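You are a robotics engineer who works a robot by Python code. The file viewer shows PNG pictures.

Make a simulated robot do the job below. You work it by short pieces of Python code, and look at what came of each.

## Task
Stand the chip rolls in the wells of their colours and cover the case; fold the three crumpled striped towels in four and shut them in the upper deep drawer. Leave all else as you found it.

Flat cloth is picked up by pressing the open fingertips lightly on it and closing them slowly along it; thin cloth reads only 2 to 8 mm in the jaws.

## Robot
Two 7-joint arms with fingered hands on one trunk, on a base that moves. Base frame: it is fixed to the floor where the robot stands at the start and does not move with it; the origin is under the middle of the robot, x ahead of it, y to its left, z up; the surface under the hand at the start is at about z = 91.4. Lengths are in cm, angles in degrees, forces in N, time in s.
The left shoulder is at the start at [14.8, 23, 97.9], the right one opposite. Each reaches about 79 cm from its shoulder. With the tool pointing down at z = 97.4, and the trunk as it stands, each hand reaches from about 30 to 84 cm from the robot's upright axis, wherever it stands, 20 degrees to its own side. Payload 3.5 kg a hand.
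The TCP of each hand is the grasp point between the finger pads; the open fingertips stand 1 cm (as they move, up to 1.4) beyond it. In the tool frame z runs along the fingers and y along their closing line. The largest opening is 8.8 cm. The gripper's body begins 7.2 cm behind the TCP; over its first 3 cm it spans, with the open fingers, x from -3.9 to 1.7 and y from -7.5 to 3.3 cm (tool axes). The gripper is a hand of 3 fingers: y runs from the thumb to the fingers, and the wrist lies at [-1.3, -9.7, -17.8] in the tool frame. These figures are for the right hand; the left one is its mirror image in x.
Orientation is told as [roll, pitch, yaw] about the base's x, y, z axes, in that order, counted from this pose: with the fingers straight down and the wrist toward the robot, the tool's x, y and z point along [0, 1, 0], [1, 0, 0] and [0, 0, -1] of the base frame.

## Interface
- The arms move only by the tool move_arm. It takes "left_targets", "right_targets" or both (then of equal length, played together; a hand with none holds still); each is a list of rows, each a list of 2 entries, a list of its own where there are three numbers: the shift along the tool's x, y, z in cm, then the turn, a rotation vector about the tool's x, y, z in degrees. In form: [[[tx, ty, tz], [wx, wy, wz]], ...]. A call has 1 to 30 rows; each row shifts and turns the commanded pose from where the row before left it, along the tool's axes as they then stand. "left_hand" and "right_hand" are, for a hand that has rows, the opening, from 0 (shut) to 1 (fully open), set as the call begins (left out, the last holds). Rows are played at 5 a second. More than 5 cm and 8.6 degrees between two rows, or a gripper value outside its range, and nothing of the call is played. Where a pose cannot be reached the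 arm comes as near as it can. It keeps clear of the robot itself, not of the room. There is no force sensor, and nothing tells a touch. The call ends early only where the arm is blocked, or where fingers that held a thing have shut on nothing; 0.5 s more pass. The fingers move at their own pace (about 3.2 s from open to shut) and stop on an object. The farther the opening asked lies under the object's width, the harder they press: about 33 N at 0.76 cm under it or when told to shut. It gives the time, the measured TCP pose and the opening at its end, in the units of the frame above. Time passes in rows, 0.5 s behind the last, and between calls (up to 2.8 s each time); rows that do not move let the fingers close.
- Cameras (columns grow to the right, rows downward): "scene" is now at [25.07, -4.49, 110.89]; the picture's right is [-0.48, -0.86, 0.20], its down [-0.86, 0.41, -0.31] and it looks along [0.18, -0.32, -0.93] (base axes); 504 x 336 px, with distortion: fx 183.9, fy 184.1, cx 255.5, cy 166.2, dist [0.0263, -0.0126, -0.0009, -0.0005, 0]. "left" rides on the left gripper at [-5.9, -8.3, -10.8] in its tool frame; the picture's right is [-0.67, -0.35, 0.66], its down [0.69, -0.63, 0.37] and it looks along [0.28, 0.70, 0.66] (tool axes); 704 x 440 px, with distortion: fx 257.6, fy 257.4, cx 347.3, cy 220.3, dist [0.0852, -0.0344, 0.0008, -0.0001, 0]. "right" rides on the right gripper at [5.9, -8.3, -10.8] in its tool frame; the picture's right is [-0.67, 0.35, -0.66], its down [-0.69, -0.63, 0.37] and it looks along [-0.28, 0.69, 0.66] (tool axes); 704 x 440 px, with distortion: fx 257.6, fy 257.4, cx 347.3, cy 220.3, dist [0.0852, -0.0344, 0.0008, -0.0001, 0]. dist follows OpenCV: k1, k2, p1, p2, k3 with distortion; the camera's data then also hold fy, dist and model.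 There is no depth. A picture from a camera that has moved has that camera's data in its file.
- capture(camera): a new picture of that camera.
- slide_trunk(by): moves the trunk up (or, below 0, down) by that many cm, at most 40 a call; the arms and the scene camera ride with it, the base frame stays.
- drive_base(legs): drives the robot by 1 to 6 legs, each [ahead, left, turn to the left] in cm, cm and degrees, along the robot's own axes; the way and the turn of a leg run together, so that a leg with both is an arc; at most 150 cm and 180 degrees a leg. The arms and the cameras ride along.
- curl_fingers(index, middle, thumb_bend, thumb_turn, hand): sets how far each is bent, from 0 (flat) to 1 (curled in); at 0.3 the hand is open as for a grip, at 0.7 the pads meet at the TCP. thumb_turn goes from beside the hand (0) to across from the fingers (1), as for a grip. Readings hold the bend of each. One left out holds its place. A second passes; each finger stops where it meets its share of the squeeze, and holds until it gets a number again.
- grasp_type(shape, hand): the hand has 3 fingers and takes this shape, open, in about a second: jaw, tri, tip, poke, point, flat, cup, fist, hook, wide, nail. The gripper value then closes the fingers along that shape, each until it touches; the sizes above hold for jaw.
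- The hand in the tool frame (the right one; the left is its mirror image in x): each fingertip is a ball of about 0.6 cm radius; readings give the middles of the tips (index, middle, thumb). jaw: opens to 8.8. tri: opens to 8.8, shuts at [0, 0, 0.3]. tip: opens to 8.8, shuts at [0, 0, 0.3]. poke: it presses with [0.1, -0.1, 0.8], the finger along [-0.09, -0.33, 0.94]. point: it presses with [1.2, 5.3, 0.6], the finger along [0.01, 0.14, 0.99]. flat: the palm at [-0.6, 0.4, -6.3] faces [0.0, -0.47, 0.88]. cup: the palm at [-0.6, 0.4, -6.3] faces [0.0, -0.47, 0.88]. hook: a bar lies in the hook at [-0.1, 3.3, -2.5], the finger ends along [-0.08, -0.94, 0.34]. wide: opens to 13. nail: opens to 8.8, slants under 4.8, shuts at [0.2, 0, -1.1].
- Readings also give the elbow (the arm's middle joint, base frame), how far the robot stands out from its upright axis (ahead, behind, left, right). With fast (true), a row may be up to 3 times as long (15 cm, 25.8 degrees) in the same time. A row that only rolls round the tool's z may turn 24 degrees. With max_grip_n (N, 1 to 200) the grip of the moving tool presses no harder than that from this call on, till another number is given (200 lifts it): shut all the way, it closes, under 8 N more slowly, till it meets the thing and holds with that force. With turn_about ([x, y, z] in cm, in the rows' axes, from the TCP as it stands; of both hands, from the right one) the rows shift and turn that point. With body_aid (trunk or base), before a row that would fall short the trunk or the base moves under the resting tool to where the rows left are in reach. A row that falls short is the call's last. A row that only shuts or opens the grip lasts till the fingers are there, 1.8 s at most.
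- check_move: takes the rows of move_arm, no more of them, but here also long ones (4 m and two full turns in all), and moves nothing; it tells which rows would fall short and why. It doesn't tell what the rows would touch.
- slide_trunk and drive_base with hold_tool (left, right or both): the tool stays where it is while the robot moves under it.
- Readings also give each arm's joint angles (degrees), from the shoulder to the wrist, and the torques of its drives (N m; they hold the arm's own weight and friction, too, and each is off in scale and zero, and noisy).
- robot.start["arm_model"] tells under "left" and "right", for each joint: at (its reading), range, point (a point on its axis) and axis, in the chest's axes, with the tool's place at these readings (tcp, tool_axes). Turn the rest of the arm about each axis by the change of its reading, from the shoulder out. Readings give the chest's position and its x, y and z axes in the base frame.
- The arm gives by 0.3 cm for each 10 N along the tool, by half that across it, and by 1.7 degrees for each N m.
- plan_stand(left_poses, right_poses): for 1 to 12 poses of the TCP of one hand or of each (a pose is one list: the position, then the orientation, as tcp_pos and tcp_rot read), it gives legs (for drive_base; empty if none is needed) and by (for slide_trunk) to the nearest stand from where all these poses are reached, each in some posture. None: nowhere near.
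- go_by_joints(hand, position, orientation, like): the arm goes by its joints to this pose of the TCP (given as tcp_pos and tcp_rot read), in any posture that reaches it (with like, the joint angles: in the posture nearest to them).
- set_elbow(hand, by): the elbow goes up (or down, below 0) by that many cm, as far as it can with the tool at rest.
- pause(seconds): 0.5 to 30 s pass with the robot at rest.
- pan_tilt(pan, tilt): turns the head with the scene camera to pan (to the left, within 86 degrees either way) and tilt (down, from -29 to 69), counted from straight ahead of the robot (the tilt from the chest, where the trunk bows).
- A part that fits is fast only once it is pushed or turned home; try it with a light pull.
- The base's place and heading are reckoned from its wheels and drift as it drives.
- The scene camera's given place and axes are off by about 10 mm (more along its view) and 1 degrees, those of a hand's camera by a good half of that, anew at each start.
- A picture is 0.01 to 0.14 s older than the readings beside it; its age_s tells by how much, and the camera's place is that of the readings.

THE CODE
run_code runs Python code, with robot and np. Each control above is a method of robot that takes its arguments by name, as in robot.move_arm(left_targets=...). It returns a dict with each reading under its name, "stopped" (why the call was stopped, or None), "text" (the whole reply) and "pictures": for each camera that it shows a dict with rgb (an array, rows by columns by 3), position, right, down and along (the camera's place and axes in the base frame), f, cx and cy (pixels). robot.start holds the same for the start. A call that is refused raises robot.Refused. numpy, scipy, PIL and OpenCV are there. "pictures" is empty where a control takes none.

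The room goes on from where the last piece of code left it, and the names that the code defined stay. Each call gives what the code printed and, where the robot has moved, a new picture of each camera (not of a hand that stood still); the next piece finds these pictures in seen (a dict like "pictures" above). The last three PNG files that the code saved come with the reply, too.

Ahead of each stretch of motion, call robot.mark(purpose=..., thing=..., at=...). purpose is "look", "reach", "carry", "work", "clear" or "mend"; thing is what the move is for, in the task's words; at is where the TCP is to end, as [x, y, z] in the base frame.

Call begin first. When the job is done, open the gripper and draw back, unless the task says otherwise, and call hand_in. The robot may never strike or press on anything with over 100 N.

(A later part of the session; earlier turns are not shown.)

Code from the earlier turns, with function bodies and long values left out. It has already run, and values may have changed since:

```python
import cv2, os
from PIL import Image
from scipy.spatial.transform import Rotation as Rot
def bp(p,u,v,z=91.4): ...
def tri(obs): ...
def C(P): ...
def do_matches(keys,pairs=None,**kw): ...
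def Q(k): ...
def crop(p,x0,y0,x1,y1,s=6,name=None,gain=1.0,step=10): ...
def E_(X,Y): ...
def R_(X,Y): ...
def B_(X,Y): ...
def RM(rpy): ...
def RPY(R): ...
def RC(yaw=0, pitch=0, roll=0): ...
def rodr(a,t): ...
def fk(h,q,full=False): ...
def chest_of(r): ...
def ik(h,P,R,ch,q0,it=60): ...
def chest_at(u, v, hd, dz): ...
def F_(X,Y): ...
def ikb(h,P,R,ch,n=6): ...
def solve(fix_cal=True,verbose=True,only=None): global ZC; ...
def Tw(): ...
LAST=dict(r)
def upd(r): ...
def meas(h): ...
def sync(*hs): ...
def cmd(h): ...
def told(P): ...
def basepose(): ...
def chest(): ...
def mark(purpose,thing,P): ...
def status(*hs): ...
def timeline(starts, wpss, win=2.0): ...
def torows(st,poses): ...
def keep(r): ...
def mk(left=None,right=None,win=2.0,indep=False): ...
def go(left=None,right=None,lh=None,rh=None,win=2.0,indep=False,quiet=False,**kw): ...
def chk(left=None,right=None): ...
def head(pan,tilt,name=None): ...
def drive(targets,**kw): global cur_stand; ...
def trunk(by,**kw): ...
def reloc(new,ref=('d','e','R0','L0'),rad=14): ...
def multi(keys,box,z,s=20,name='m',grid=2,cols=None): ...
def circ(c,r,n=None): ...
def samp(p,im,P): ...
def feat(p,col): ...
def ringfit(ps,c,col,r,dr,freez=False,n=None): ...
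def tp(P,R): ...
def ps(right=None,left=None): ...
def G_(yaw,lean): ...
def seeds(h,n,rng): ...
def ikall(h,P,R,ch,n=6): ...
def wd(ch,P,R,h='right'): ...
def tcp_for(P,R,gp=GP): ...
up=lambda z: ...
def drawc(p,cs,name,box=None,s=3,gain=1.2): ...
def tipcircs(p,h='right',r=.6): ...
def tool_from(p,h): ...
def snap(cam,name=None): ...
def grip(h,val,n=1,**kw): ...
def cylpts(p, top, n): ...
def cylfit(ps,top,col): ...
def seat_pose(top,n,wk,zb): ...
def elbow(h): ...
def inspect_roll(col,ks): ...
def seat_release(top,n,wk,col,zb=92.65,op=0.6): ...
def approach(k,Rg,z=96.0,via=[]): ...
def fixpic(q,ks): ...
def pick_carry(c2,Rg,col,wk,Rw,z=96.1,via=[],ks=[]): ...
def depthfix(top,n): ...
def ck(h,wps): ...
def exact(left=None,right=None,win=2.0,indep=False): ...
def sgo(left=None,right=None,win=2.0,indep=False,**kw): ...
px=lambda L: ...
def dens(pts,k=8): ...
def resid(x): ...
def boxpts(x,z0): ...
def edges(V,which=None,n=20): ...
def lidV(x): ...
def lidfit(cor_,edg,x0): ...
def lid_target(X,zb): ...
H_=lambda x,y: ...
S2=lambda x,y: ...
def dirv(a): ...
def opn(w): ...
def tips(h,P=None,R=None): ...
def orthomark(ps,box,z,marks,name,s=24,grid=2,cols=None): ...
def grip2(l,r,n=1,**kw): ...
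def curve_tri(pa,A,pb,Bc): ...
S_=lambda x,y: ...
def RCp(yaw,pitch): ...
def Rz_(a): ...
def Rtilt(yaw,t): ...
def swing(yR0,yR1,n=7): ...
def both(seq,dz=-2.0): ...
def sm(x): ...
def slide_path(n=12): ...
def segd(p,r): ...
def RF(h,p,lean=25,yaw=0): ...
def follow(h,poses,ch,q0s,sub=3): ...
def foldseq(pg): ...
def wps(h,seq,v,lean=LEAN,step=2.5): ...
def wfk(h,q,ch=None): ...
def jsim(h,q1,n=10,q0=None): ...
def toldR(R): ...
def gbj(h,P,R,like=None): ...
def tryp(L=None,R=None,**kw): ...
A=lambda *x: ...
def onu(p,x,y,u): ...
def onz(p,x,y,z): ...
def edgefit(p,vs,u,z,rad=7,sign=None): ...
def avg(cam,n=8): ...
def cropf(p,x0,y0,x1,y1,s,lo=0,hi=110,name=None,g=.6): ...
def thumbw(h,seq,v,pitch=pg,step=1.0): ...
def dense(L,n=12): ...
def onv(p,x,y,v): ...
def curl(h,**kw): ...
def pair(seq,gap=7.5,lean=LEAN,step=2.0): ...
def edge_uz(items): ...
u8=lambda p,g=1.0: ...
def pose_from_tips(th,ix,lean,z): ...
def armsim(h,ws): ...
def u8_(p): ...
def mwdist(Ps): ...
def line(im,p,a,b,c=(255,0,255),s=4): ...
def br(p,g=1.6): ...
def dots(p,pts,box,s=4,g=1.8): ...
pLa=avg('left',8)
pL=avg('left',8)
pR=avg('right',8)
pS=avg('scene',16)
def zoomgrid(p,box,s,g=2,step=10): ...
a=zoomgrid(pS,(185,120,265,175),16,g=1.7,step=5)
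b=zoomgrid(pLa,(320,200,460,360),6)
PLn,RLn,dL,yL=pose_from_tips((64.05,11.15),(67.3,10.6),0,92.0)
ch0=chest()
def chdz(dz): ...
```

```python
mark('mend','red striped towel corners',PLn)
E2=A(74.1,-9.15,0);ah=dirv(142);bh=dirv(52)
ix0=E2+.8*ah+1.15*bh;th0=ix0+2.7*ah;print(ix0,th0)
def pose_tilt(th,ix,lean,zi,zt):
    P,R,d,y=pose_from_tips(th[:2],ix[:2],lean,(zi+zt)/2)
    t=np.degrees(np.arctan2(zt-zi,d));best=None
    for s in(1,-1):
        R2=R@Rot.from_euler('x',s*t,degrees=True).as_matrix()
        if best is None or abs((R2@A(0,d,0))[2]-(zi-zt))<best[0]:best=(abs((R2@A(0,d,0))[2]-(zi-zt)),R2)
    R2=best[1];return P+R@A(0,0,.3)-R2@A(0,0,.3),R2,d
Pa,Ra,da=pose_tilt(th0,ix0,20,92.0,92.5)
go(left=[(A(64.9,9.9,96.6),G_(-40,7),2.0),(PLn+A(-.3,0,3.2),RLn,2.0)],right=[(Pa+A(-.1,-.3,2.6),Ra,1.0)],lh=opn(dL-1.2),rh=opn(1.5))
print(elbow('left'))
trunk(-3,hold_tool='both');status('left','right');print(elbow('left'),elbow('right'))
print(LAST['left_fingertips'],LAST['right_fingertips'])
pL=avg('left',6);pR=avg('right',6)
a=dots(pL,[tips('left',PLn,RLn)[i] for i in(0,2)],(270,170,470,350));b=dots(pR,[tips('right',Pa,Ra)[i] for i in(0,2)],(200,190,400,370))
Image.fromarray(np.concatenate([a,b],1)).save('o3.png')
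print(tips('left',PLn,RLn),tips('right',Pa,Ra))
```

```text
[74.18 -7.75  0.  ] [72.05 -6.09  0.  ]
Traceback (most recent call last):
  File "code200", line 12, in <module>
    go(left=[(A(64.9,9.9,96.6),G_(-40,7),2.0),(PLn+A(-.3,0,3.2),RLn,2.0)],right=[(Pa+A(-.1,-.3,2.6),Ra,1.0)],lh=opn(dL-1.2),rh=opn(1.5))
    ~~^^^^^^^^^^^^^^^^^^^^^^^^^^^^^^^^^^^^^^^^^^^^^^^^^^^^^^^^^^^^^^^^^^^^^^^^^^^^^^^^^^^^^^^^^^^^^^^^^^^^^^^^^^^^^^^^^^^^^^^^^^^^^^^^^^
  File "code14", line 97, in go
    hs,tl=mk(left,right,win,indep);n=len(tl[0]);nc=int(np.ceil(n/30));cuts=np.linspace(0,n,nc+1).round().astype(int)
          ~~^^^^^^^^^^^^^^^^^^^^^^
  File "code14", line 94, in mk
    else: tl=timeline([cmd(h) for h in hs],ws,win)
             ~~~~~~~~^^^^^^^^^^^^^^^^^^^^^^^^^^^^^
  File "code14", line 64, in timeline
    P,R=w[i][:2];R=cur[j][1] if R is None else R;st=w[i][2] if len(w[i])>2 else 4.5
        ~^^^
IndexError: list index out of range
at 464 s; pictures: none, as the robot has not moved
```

```python
go(left=[(A(64.9,9.9,96.6),G_(-40,7),2.0),(PLn+A(-.3,0,3.2),RLn,2.0)],right=[(Pa+A(0,-.8,2.8),Ra,1.0),(Pa+A(-.1,-.3,2.6),Ra,1.0)],lh=opn(dL-1.2),rh=opn(1.5))
print(elbow('left'))
trunk(-3,hold_tool='both');status('left','right');print(elbow('left'),elbow('right'))
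print(LAST['left_fingertips'],LAST['right_fingertips'])
pL=avg('left',6);pR=avg('right',6)
a=dots(pL,[tips('left',PLn,RLn)[i] for i in(0,2)],(270,170,470,350));b=dots(pR,[tips('right',Pa,Ra)[i] for i in(0,2)],(200,190,400,370))
Image.fromarray(np.concatenate([a,b],1)).save('o3.png')
print(tips('left',PLn,RLn),tips('right',Pa,Ra))
```

```text
left P [65.4  10.79 95.51] rpy [ 0.1  -0.4  -9.39] w 2.15 cmd-meas [-0.02  0.08 -0.01] q [ 119   57 -124   93   88  -37   73]
right P [73.04 -7.41 95.13] rpy [ 20.5    9.8  -34.19] w 1.35 cmd-meas [-0.05  0.08 -0.  ] q [ 94  18 -68  46  81 -82 117]
[ 35.47  28.66 127.7 ]
trunk [-18.6, 26.8] [  6.36  -7.75 110.73]
left P [65.29 10.82 95.65] rpy [ 0.2  -0.4  -9.39] w 2.15 cmd-meas [0. 0. 0.] q [ 125   61 -122   97   92  -41   71]
right P [72.96 -7.37 95.28] rpy [ 20.5    9.7  -34.19] w 1.35 cmd-meas [0. 0. 0.] q [ 98  22 -67  54  84 -89 122]
[ 35.1   29.83 126.  ] [ 42.28 -29.9  111.4 ]
[[0.04, 1.59, 0.26], [0.69, -0.34, -3.91], [0.02, -1.73, 0.11]] [[0.09, 1.31, 0.38], [-0.71, -0.24, -3.89], [0.02, -1.43, 0.33]]
[[67.25 10.65 92.04]
 [65.45 11.61 96.21]
 [63.97 11.18 92.19]] [[74.24 -7.55 91.98]
 [72.24 -8.89 95.92]
 [71.96 -6.1  92.47]]
at 468 s; pictures: scene, right, left, o3.png
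```

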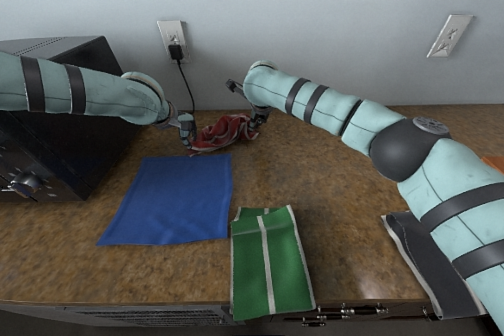

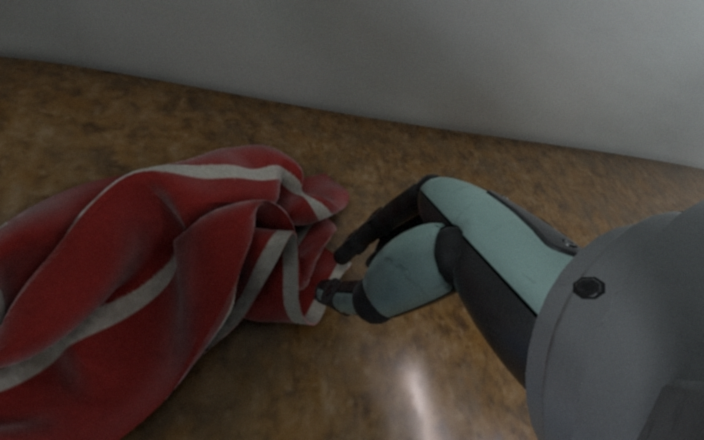

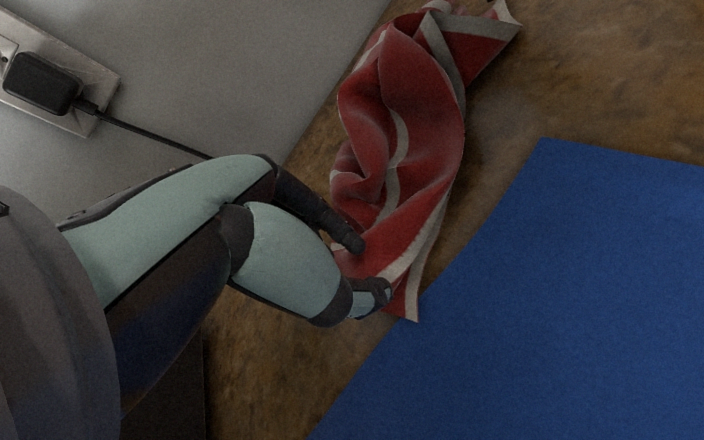

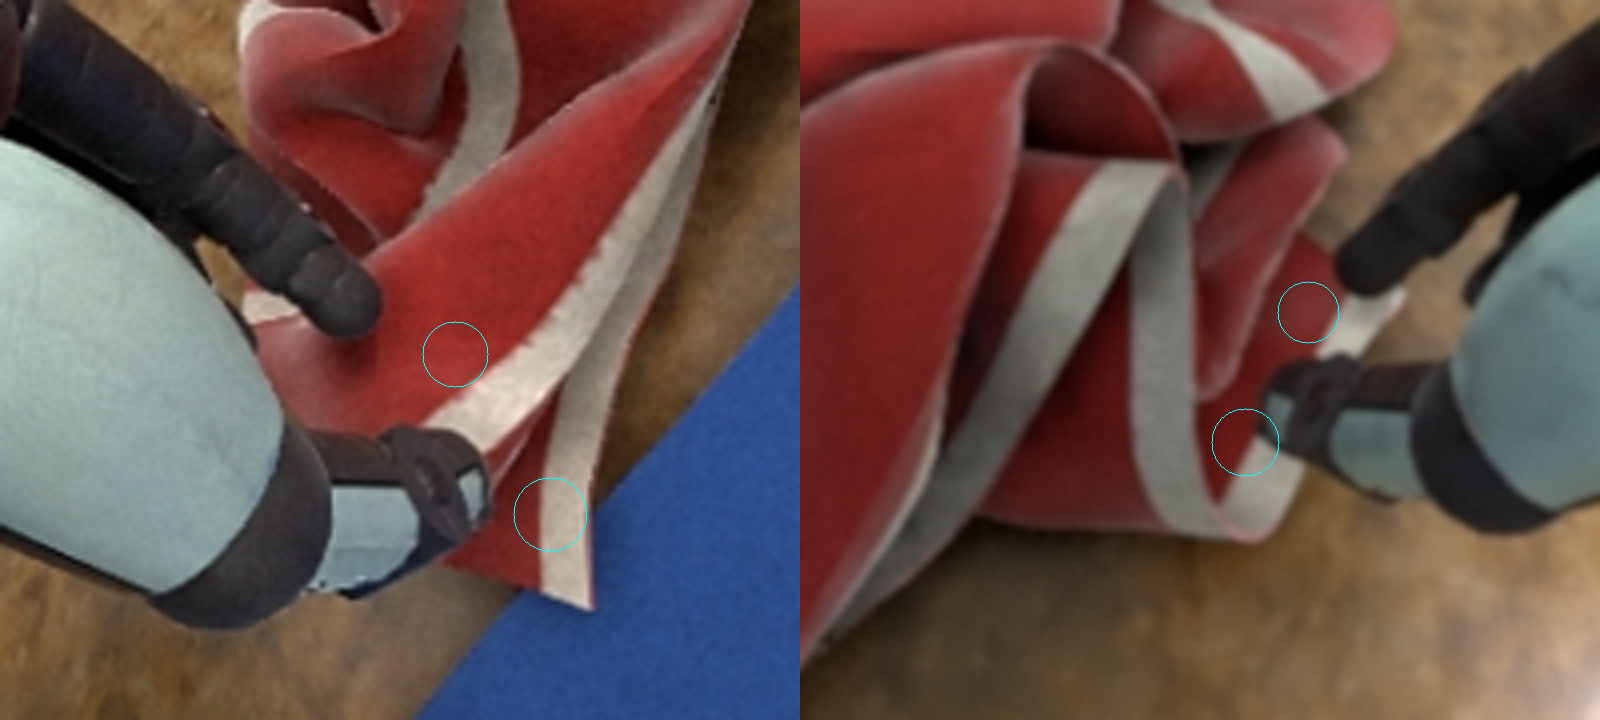

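```python
PLn=PLn+A(.2,.2,0);PLn[2]=92.2
Pa2=Pa-.15*bh
go(left=[(PLn+up(1.4),RLn,1.5),(PLn,RLn,.7)],right=[(Pa2+A(0,-.1,1.3),Ra,1.2),(Pa2,Ra,.7)])
print(tips('left'),tips('right'))
Pb,Rb,db=pose_tilt(A(71.3,-7.0,0),A(74.9,-10.7,0),14,92.0,92.65)
mark('work','red striped towel, right corner drawn out',Pb)
sgo(right=[(Pb,Rb,.4,6)],rh=opn(db-1.25),win=1)
print(tips('right'),LAST['right_grip_width'])
pL=avg('left',6);pR=avg('right',6)
Image.fromarray(np.concatenate([dots(pL,[],(270,170,470,350),g=2.2),dots(pR,[],(200,190,400,370),g=2.2)],1)).save('o3.png')
```

```text
left P [65.91 11.   92.52] rpy [-0.1   0.1  -9.39] w 2.16 cmd-meas [-0.04  0.07 -0.32] q [ 120   59 -122   94   89  -39   72]
right P [72.92 -7.14 92.64] rpy [ 20.3   10.   -34.59] w 1.53 cmd-meas [ 0.08 -0.01 -0.11] q [ 96  21 -68  52  82 -86 121]
[[67.48 10.78 92.26]
 [65.69 11.74 96.43]
 [64.21 11.3  92.41]] [[73.94 -7.72 92.15]
 [72.07 -9.   96.03]
 [71.8  -6.2  92.59]]
right P [73.02 -8.9  92.79] rpy [ 14.1    6.8  -44.09] w 3.63 cmd-meas [ 0.06 -0.03 -0.18] q [ 99  17 -70  45  84 -96 129]
[[ 74.88 -10.56  92.26]
 [ 71.99 -10.17  96.53]
 [ 71.14  -6.98  92.89]] 3.63
at 472 s; pictures: scene, right, left, o3.png
```

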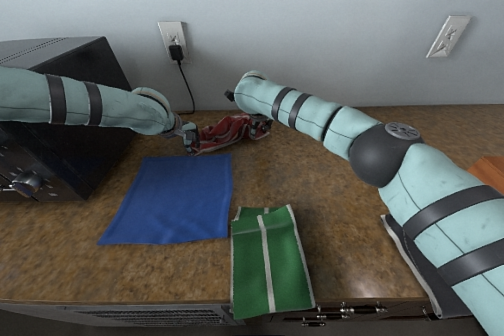

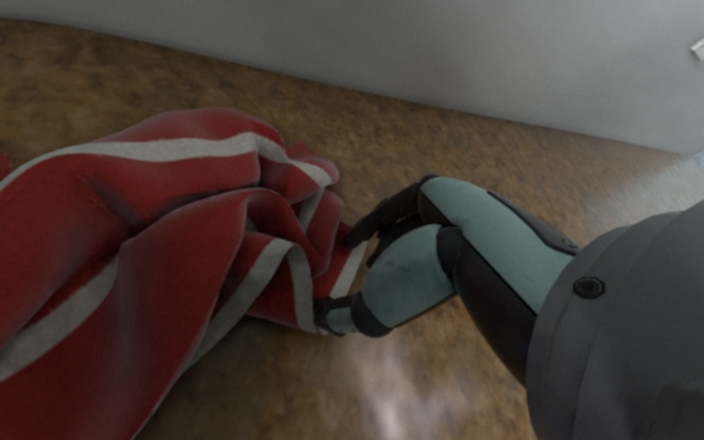

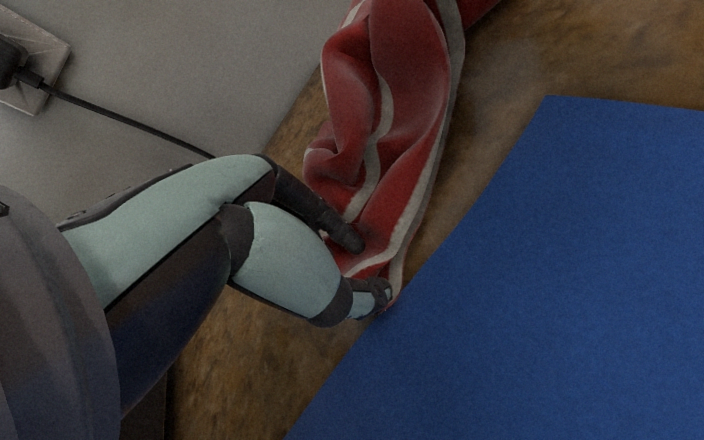

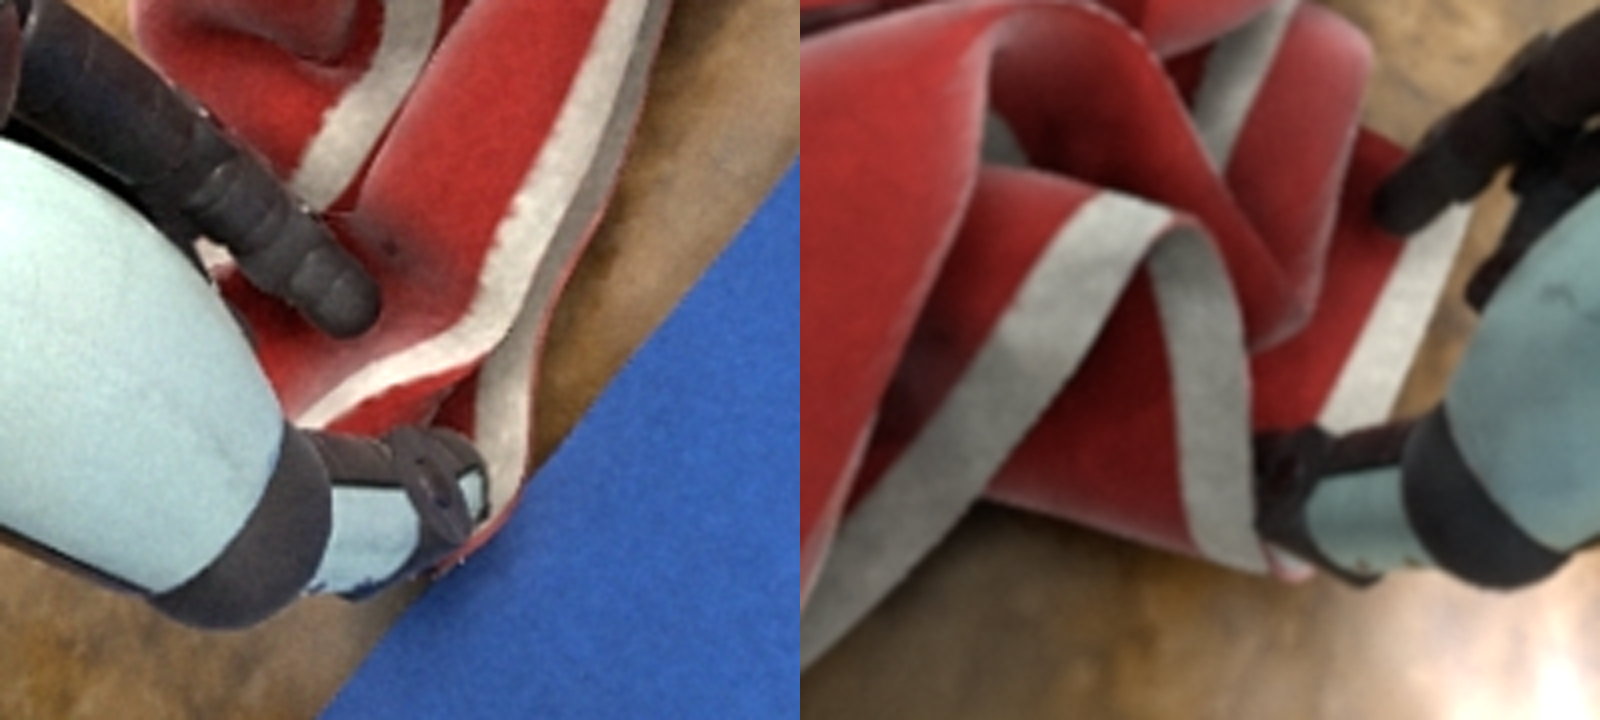

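```python
Pc,Rc_,dc=pose_tilt(A(71.15,-6.95,0),A(74.85,-10.5,0),13,91.95,91.9)
go(right=[(Pc,Rc_,.4,3)],win=1);print(tips('right'))
mark('work','red striped towel, pinch two corners',Pc)
grip2(0,0,max_grip_n=7)
status('left','right')
pL=avg('left',6);pR=avg('right',6)
Image.fromarray(np.concatenate([dots(pL,[],(270,170,470,350),g=2.2),dots(pR,[],(230,190,430,370),g=2.2)],1)).save('o3.png')
```

```text
right P [72.92 -8.81 92.49] rpy [ 13.2   -0.4  -44.19] w 4.12 cmd-meas [ 0.03  0.04 -0.27] q [ 99  16 -73  48  79 -98 134]
[[ 74.89 -10.73  92.24]
 [ 71.59  -9.71  96.25]
 [ 71.05  -6.89  92.25]]
left w 1.51 [[-0.1, 0.71, 0.08], [0.73, -0.22, -4.87], [-0.09, -0.64, -0.02]]
right w 3.98 [[0.04, 2.52, 0.36], [-0.67, -0.3, -4.02], [-0.06, -2.59, 0.33]]
left P [65.92 11.02 92.31] rpy [-0.1   0.   -9.39] w 1.51 cmd-meas [-0.04  0.05 -0.11] q [ 120   59 -122   94   88  -38   73]
right P [72.94 -8.79 92.49] rpy [ 13.1   -0.2  -44.09] w 3.98 cmd-meas [ 0.01  0.02 -0.27] q [ 99  16 -73  48  79 -98 134]
at 478 s; pictures: scene, right, left, o3.png
```

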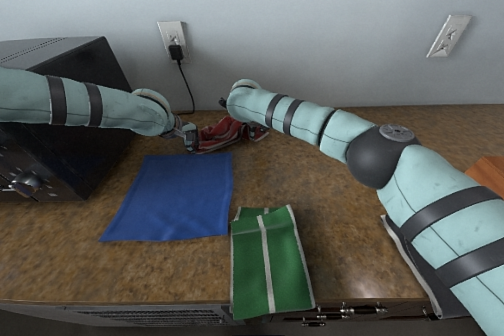

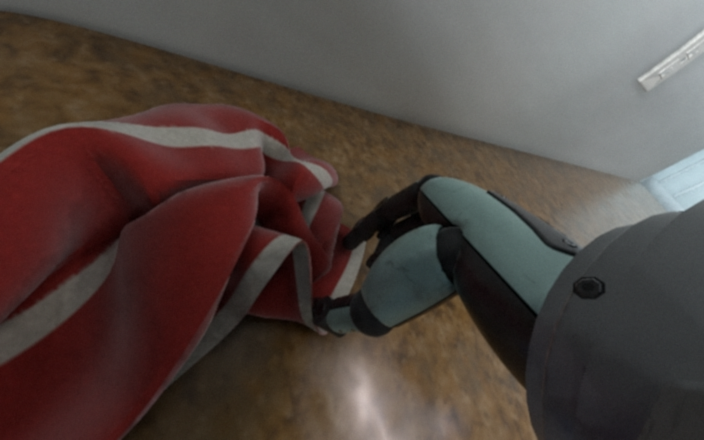

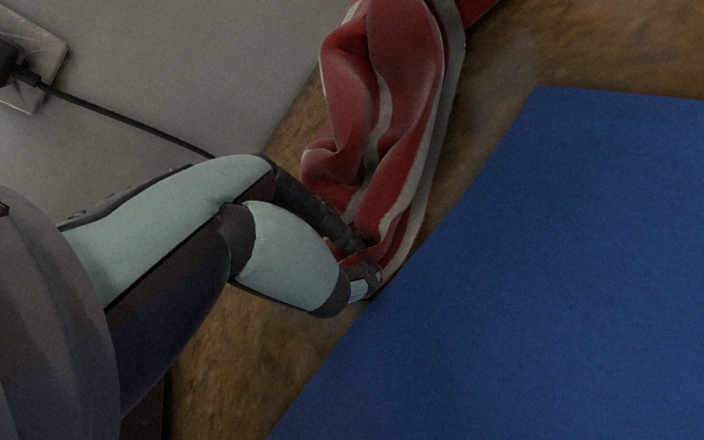

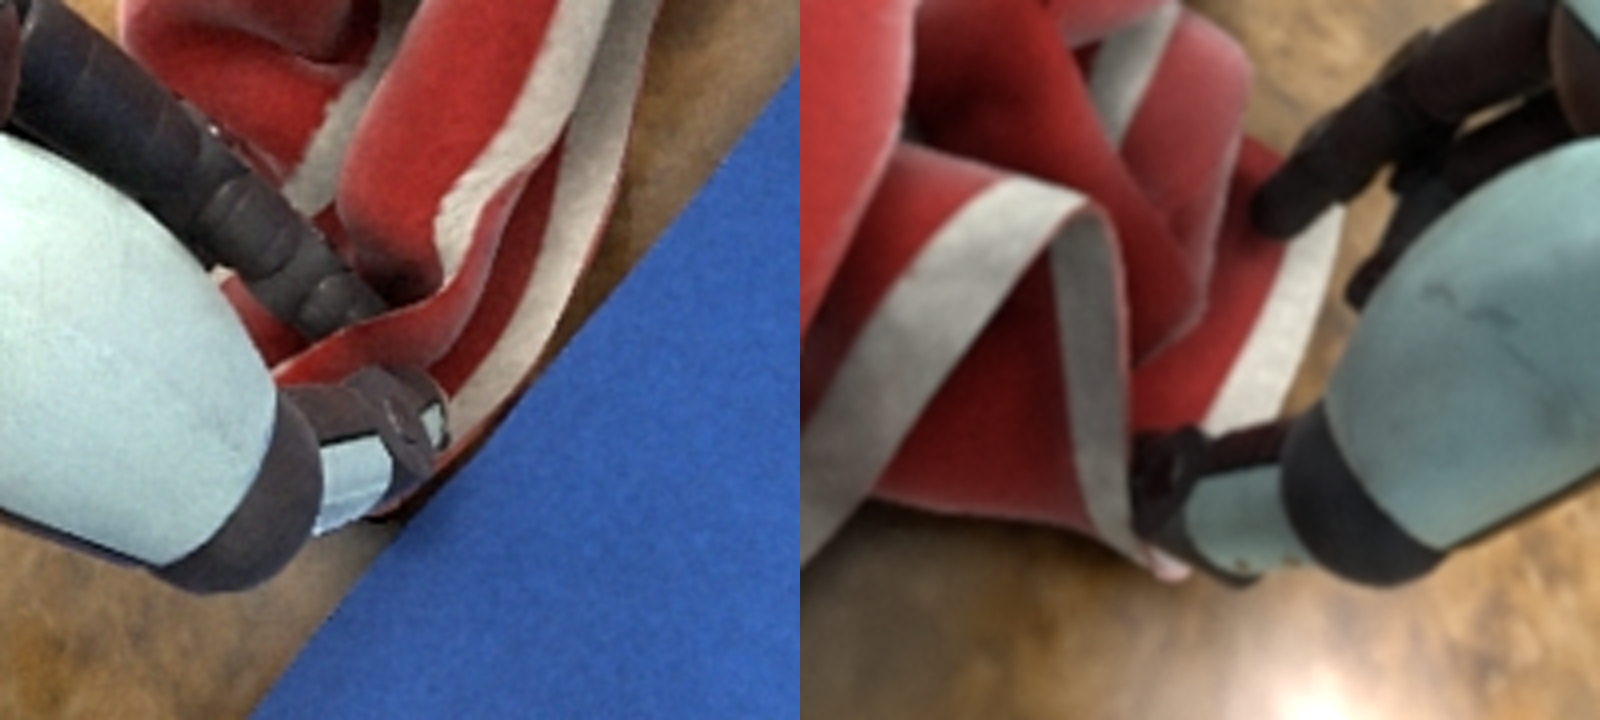

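```python
go(right=[(Pc+up(.14),Rc_,.4,6)],rh=0,win=1,max_grip_n=9)
print(LAST['right_fingertips'])
if LAST['right_fingertips'][0][1]>1: grip('right',0,max_grip_n=10)
status('left','right')
pL=avg('left',6);pR=avg('right',6)
Image.fromarray(np.concatenate([dots(pL,[],(270,170,470,350),g=2.2),dots(pR,[],(230,190,430,370),g=2.2)],1)).save('o3.png')
```

```text
right P [72.97 -8.74 92.51] rpy [ 13.1   -0.3  -44.19] w 3.97 cmd-meas [-0.02 -0.03 -0.15] q [ 99  16 -73  48  79 -98 133]
[[0.04, 2.52, 0.36], [-0.67, -0.3, -4.02], [-0.06, -2.59, 0.33]]
right w 3.97 [[0.04, 2.52, 0.36], [-0.67, -0.3, -4.02], [-0.06, -2.59, 0.33]] t 479.7
left P [65.93 11.02 92.31] rpy [-0.1   0.   -9.39] w 1.51 cmd-meas [-0.05  0.06 -0.11] q [ 120   59 -122   94   88  -38   73]
right P [72.97 -8.74 92.51] rpy [ 13.1   -0.3  -44.19] w 3.97 cmd-meas [-0.02 -0.03 -0.15] q [ 99  16 -73  48  79 -98 134]
at 480 s; pictures: scene, o3.png
```

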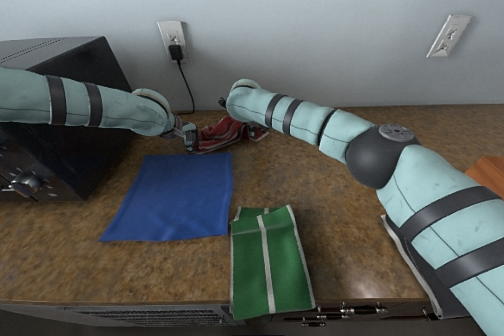

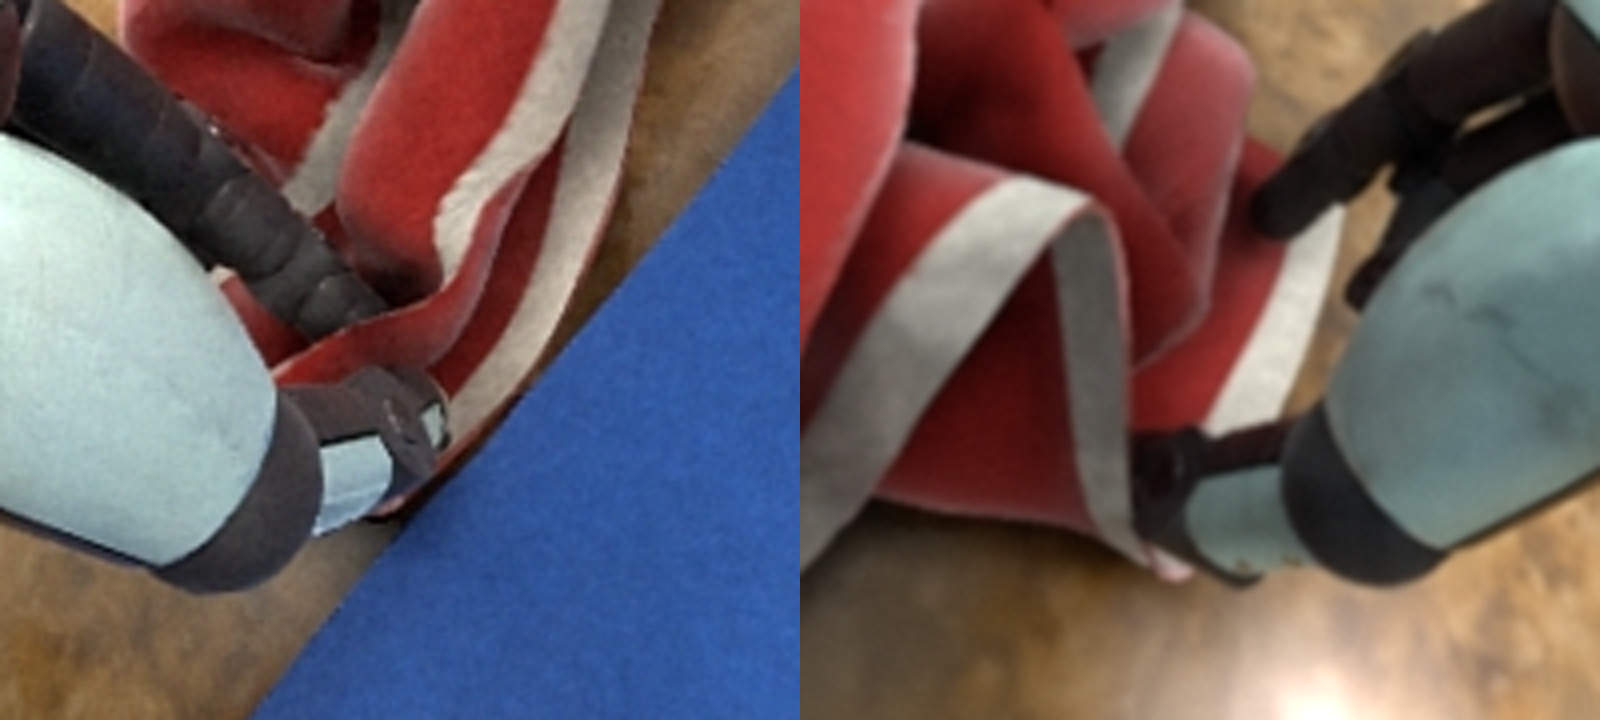

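```python
r=grip('right',0,max_grip_n=18)
print(r['text'][:900])
pR=avg('right',6)
Image.fromarray(dots(pR,[],(230,190,430,370),g=2.2)).save('o3.png')
```

```text
right w 3.97 [[0.04, 2.52, 0.36], [-0.67, -0.3, -4.02], [-0.06, -2.59, 0.33]] t 480.0
time: 480.0
left_tcp_pos: [60.12, 30.0, 92.31]
left_tcp_rot: [-0.1, 0.0, 7.9]
left_grip_width: 1.51
left_shape: tip
left_bend: [0.71, 1.0, 0.65, 1.0]
left_fingertips: [[-0.1, 0.71, 0.08], [0.73, -0.22, -4.87], [-0.09, -0.64, -0.02]]
left_joint angles: [120.4, 59.1, -121.9, 94.4, 88.0, -38.4, 72.7]
left_joint torques: [9.22, 1.97, 2.74, -1.42, 0.08, -0.12, -0.05]
left_elbow: [26.4, 38.8, 124.0]
right_tcp_pos: [72.72, 13.23, 92.51]
right_tcp_rot: [13.1, -0.3, -26.9]
right_grip_width: 3.97
right_shape: tip
right_bend: [0.52, 0.93, 0.52, 1.0]
right_fingertips: [[0.04, 2.52, 0.36], [-0.67, -0.3, -4.02], [-0.06, -2.59, 0.33]]
right_joint angles: [99.2, 15.7, -72.9, 47.6, 79.1, -98.2, 133.5]
right_joint torques: [20.32, 4.89, 2.26, 0.34, 0.05, 0.11, -0.05]
right_elbow: [48.3, -12.8, 110.6]
right joints allow a turn about the tool's z of: [10.0, -120.0]
trunk travel left (down, up): [-18.6, 26.8
at 480 s; pictures: scene, o3.png
```

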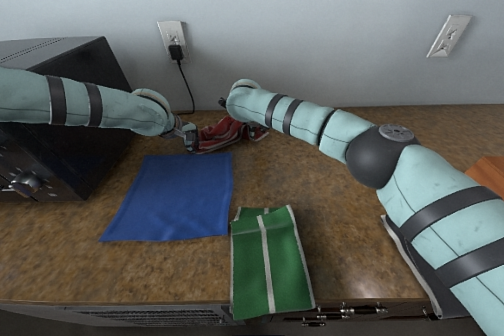

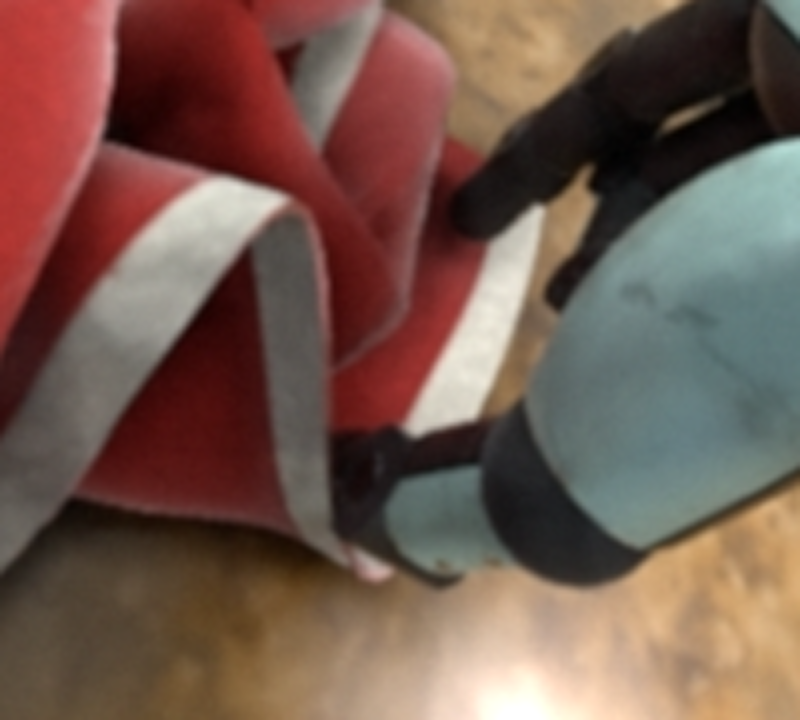

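```python
grip('right',opn(4.3),n=2,max_grip_n=10)
status('right')
grip('right',0,n=1,max_grip_n=10)
status('right')
pR=avg('right',6)
Image.fromarray(dots(pR,[],(230,190,430,370),g=2.2)).save('o3.png')
```

```text
right w 4.2 [[0.06, 2.71, 0.39], [-0.67, -0.3, -4.02], [0.04, -2.75, 0.2]] t 480.9
right P [73.   -8.76 92.49] rpy [ 13.1   -0.4  -44.19] w 4.2 cmd-meas [-0.05 -0.01 -0.13] q [ 99  16 -73  48  79 -98 134]
right w 0.0 [[0.08, 0.05, 0.34], [-0.68, -0.26, -4.49], [-0.18, -0.5, 0.23]] t 484.8
right P [73.   -8.65 92.53] rpy [ 13.2   -0.5  -44.19] w 0.0 cmd-meas [-0.05 -0.12 -0.17] q [ 99  16 -73  48  79 -98 134]
at 485 s; pictures: scene, right, o3.png
```

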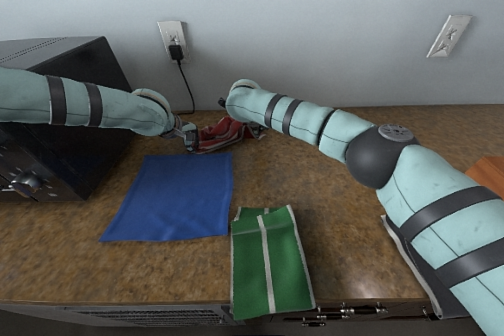

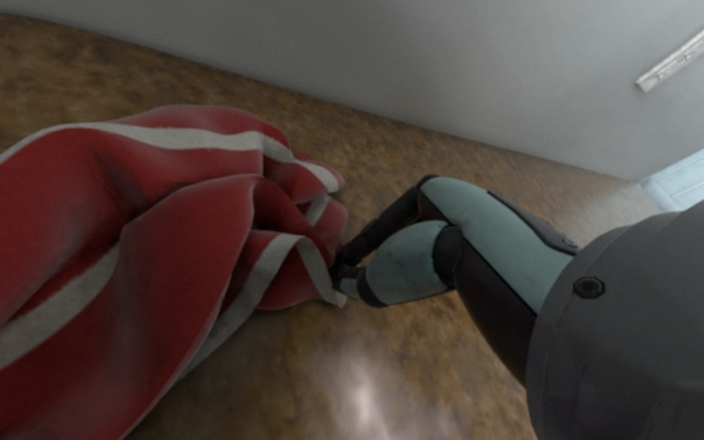

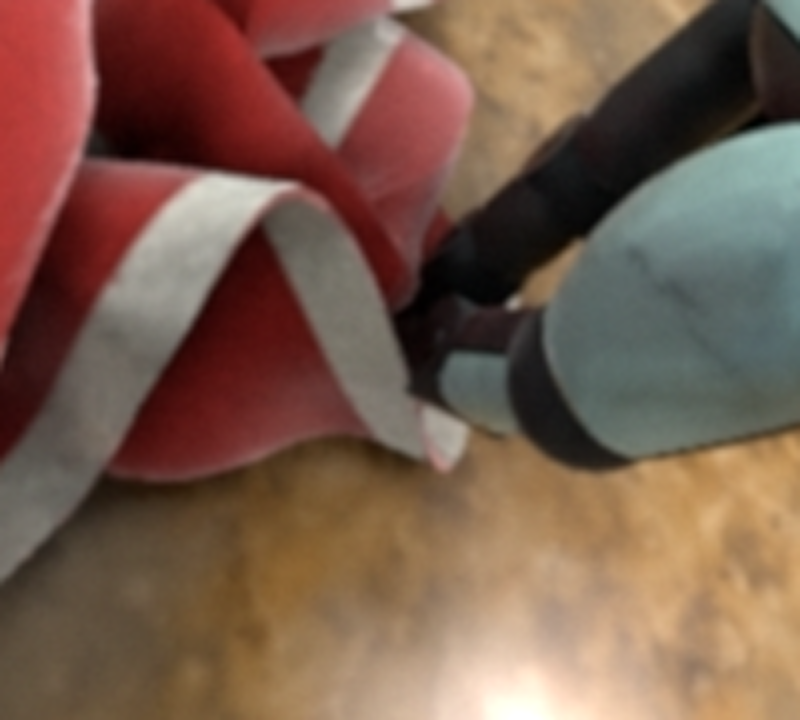

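```python
mark('carry','red striped towel',PLn+up(3))
go(left=[(PLn+A(.6,-.3,3.2),RLn,1.0)],right=[(Pc+A(-.1,0,3.0),Rc_,1.0)],max_grip_n=10)
print(LAST['left_fingertips'],LAST['right_fingertips'],LAST['left_bend'],LAST['right_bend'],elbow('left'))
pL=avg('left',4);pR=avg('right',4)
Image.fromarray(np.concatenate([dots(pL,[],(290,190,490,370),g=2.2),dots(pR,[],(230,190,430,370),g=2.2)],1)).save('o3.png')
```

```text
left P [66.54 10.81 95.27] rpy [-0.1   0.2  -9.39] w 0.85 cmd-meas [-0.07 -0.03  0.13] q [ 123   60 -120   93   95  -42   67]
right P [72.9  -8.67 95.11] rpy [ 13.    -0.4  -44.19] w 0.0 cmd-meas [-0.05 -0.11  0.11] q [ 101   17  -71   49   81 -102  134]
[[-0.21, 0.62, 0.25], [0.72, -0.22, -4.99], [-0.07, -0.52, 0.03]] [[0.24, 0.22, 0.33], [-0.72, -0.17, -4.91], [-0.22, -0.57, 0.2]] [0.7, 1.0, 0.67, 1.0] [0.7, 1.0, 0.7, 1.0] [ 35.81  29.4  125.1 ]
at 487 s; pictures: scene, right, left, o3.png
```

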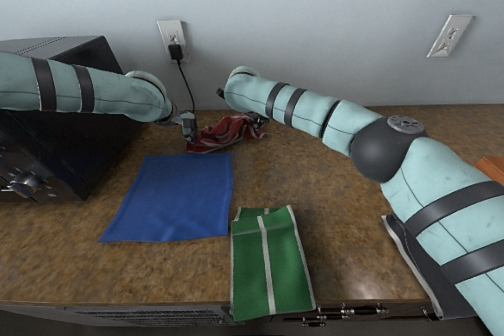

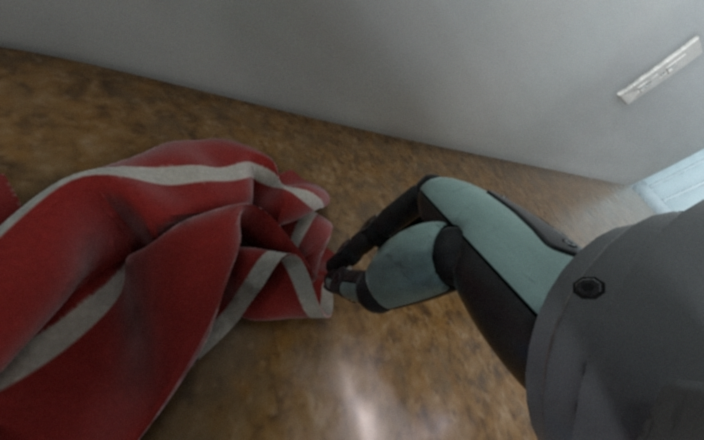

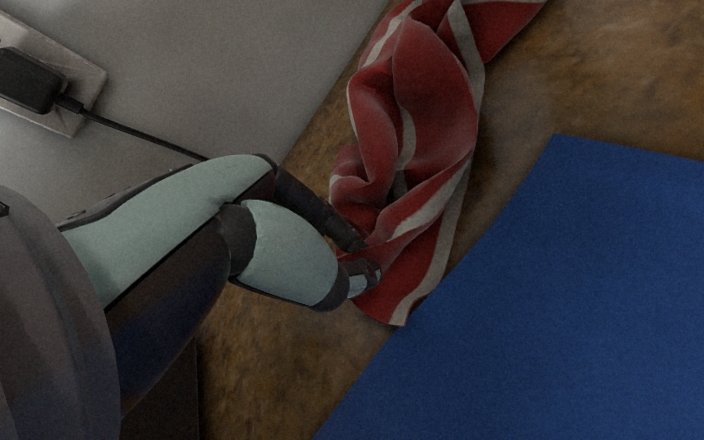

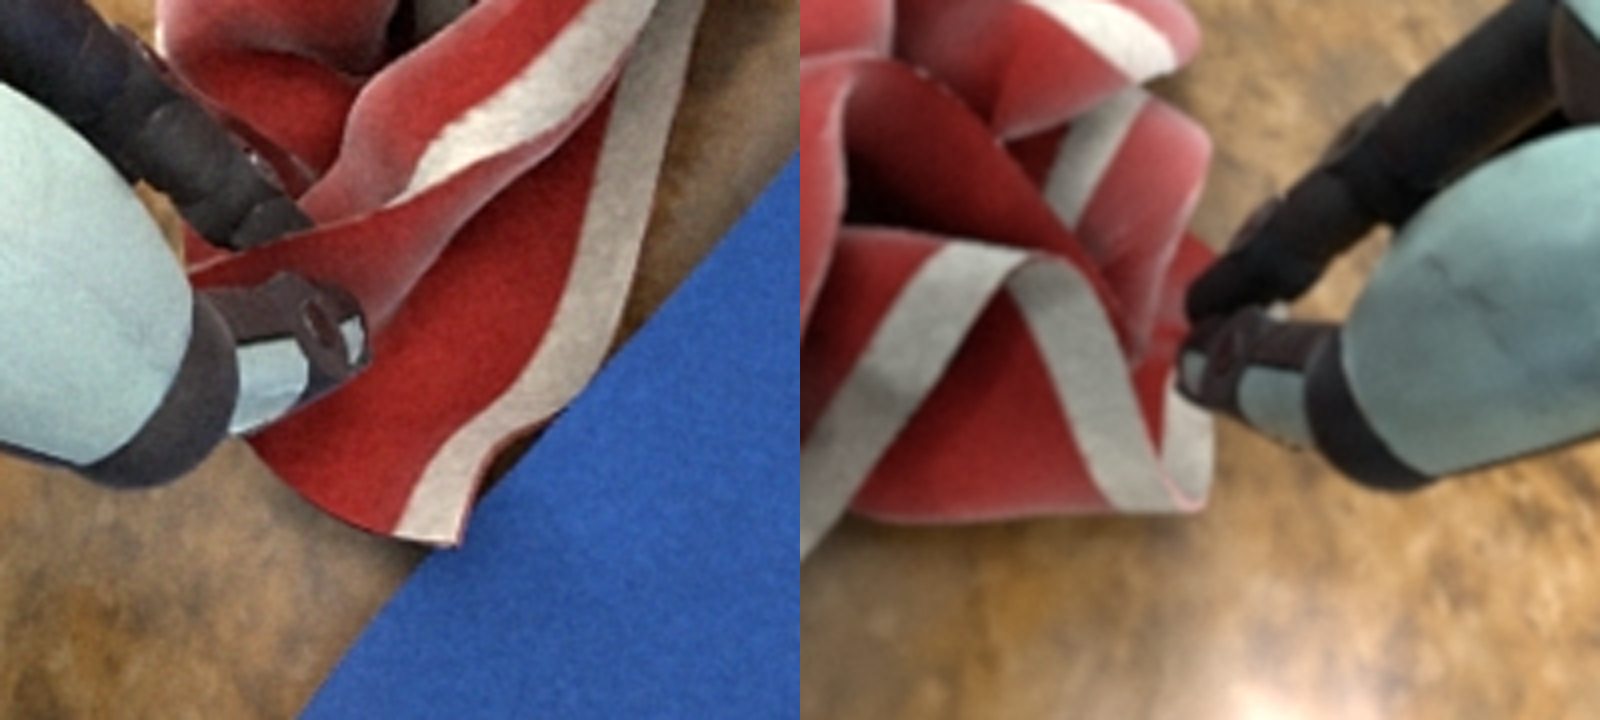

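```python
pR0=avg('right',8)
for n,px,z in[('side edge',(333.7,252.5),91.8),('flap tip',(331.5,226),92.8),('flap near end',(314.5,281),92.8),('base',(330,317),92),('hem bit',(349,268),91.8)]:print(n,bp(pR0,*px,z))
ch=chest()
for yaw in[30,45,60]:
    for ln in[0,-10]:
        print(yaw,ln,round(wd(ch,A(76,-10,92.3),G_(yaw,ln)),1),round(wd(ch,A(73.5,-12,97),G_(yaw,ln)),1))
```

```text
side edge [ 75.42 -10.85  91.8 ]
flap tip [ 77.26 -10.74  92.8 ]
flap near end [73.2  -8.06 92.8 ]
base [70.88 -8.91 92.  ]
hem bit [ 73.99 -11.78  91.8 ]
30 0 58.8 55.9
30 -10 58.1 55.0
45 0 60.2 57.2
45 -10 58.6 55.6
60 0 62.1 59.2
60 -10 59.8 56.8
at 487 s; pictures: none, as the robot has not moved
```

```python
Pd,Rd,dd,yd=pose_from_tips((74.3,-11.0),(76.45,-8.25),-8,92.1);print(Pd,dd,yd)
ch=chdz(-7);print(wd(ch,Pd,Rd))
q,er=ik('left',*meas('left'),ch,LAST['left_joint angles']);Ps=wfk('left',q,ch)[2];print(Ps[3],mwdist(Ps))
mark('mend','red striped towel, right corner',Pd)
trunk(-4,hold_tool='both');status('left','right');print(elbow('left'),elbow('right'),mwdist(wfk('left',LAST['left_joint angles'])[2]))
Rw2=[(A(72.6,-10.5,98.0),G_(0,4),2.5),(Pd+A(-.8,-.9,4.2),Rd,2.0)]
armsim('right',Rw2+[(Pd,Rd)])
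sgo(right=Rw2,rh=opn(dd-1.25))
pR=avg('right',8);print(tips('right',Pd,Rd))
Image.fromarray(dots(pR,[tips('right',Pd,Rd)[i] for i in(0,2)],(200,170,420,380),s=5,g=2.2)).save('o3.png')
```

```text
[75.34 -9.6  92.4 ] 3.4907019351414155 51.98105740682972
57.33655876560963
[ 35.76  30.43 122.19] 7.8545672237988695
trunk [-14.6, 30.8] [  8.14  -7.74 106.34]
left P [66.46 10.79 95.37] rpy [-0.1   0.1  -9.39] w 0.84 cmd-meas [0. 0. 0.] q [ 133   65 -120   97  101  -47   66]
right P [72.92 -8.68 95.21] rpy [ 13.1   -0.5  -44.19] w 0.06 cmd-meas [0. 0. 0.] q [ 108   22  -70   57   88 -111  139]
[ 35.44  30.56 122.8 ] [ 43.88 -28.1  109.7 ] 7.899412828295955
right [104.  32. -61.  64.  87. -92.  82.] elbow [ 43.9 -33.7 109.6] wrist [ 62.9 -13.  115.6] 0.0
right [100.  28. -50.  49.  99. -80.   6.] elbow [ 44.1 -32.5 107.5] wrist [ 67.6 -17.4 114.4] 0.01
right [ 98.  25. -51.  45.  96. -75.   2.] elbow [ 44.1 -31.1 105.6] wrist [ 68.4 -16.5 110.2] 0.01
right P [ 74.58 -10.53  96.46] rpy [-7.7   0.1  52.11] w 2.19 cmd-meas [-0.04  0.03  0.14] q [ 99  28 -49  51  98 -82   8]
[[ 76.46  -8.2   92.01]
 [ 75.27  -9.9   96.41]
 [ 74.25 -10.97  92.1 ]]
at 492 s; pictures: scene, right, o3.png
```

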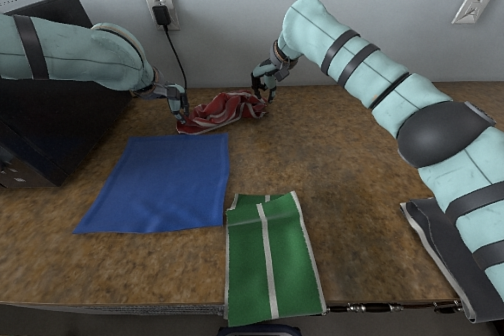

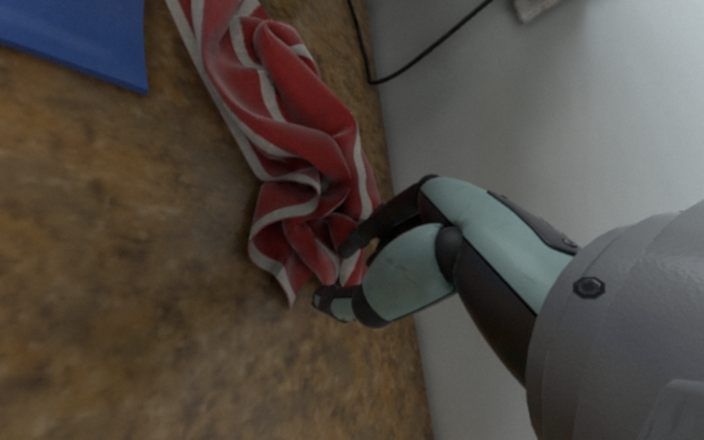

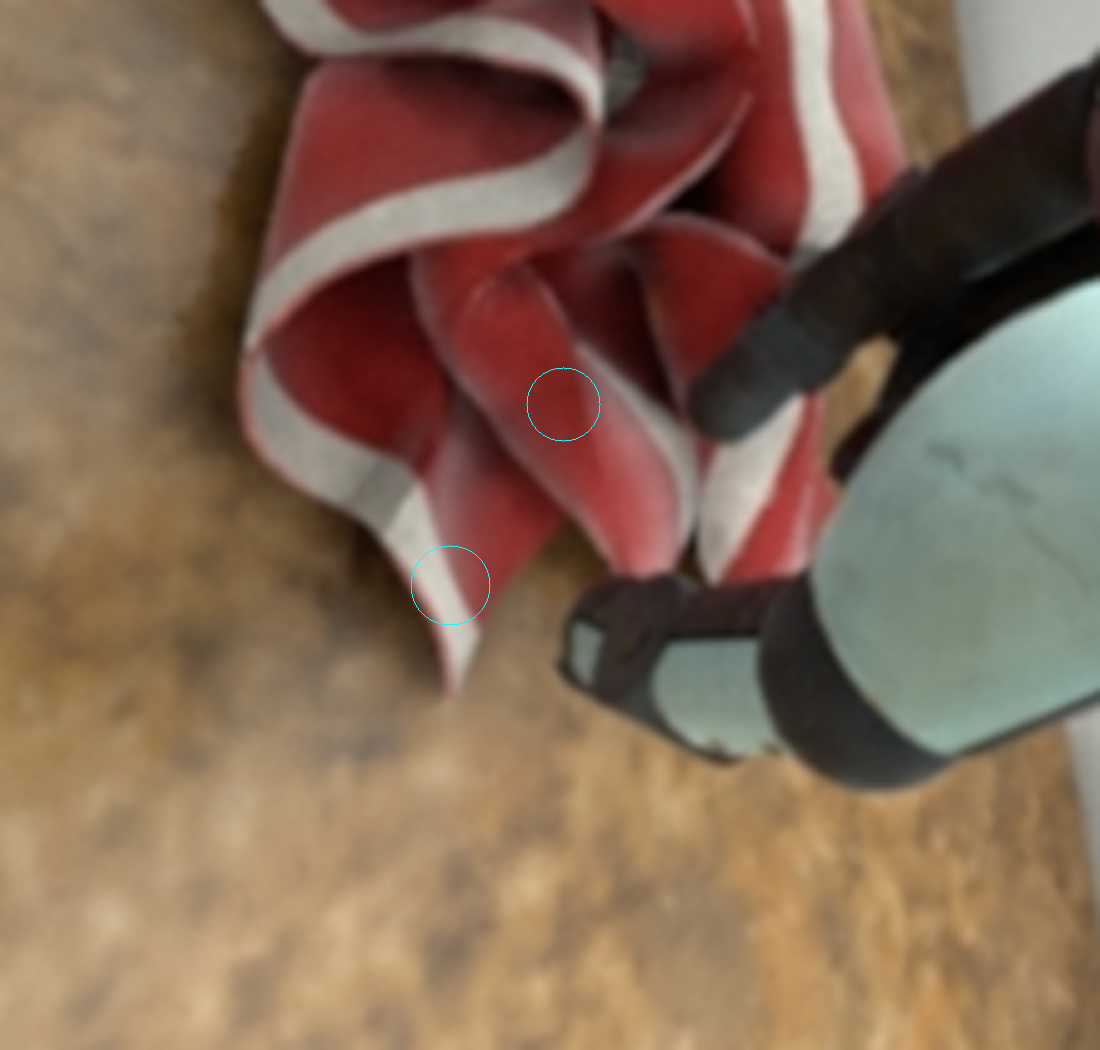

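```python
pS=avg('scene',16)
Image.fromarray(zoomgrid(pS,(230,85,285,130),20,g=1.7,step=5)).save('o1.png')
Image.fromarray(zoomgrid(pR,(235,170,365,320),7,g=2)).save('o2.png')
Image.fromarray(zoomgrid(pR0,(240,190,380,330),7,g=2)).save('o3.png')
print(pR['position'],pS['position'])
```

```text
[ 63.17 -12.54 107.38] [ 25.67  -8.29 123.87]
at 492 s; pictures: o1.png, o2.png, o3.png
```

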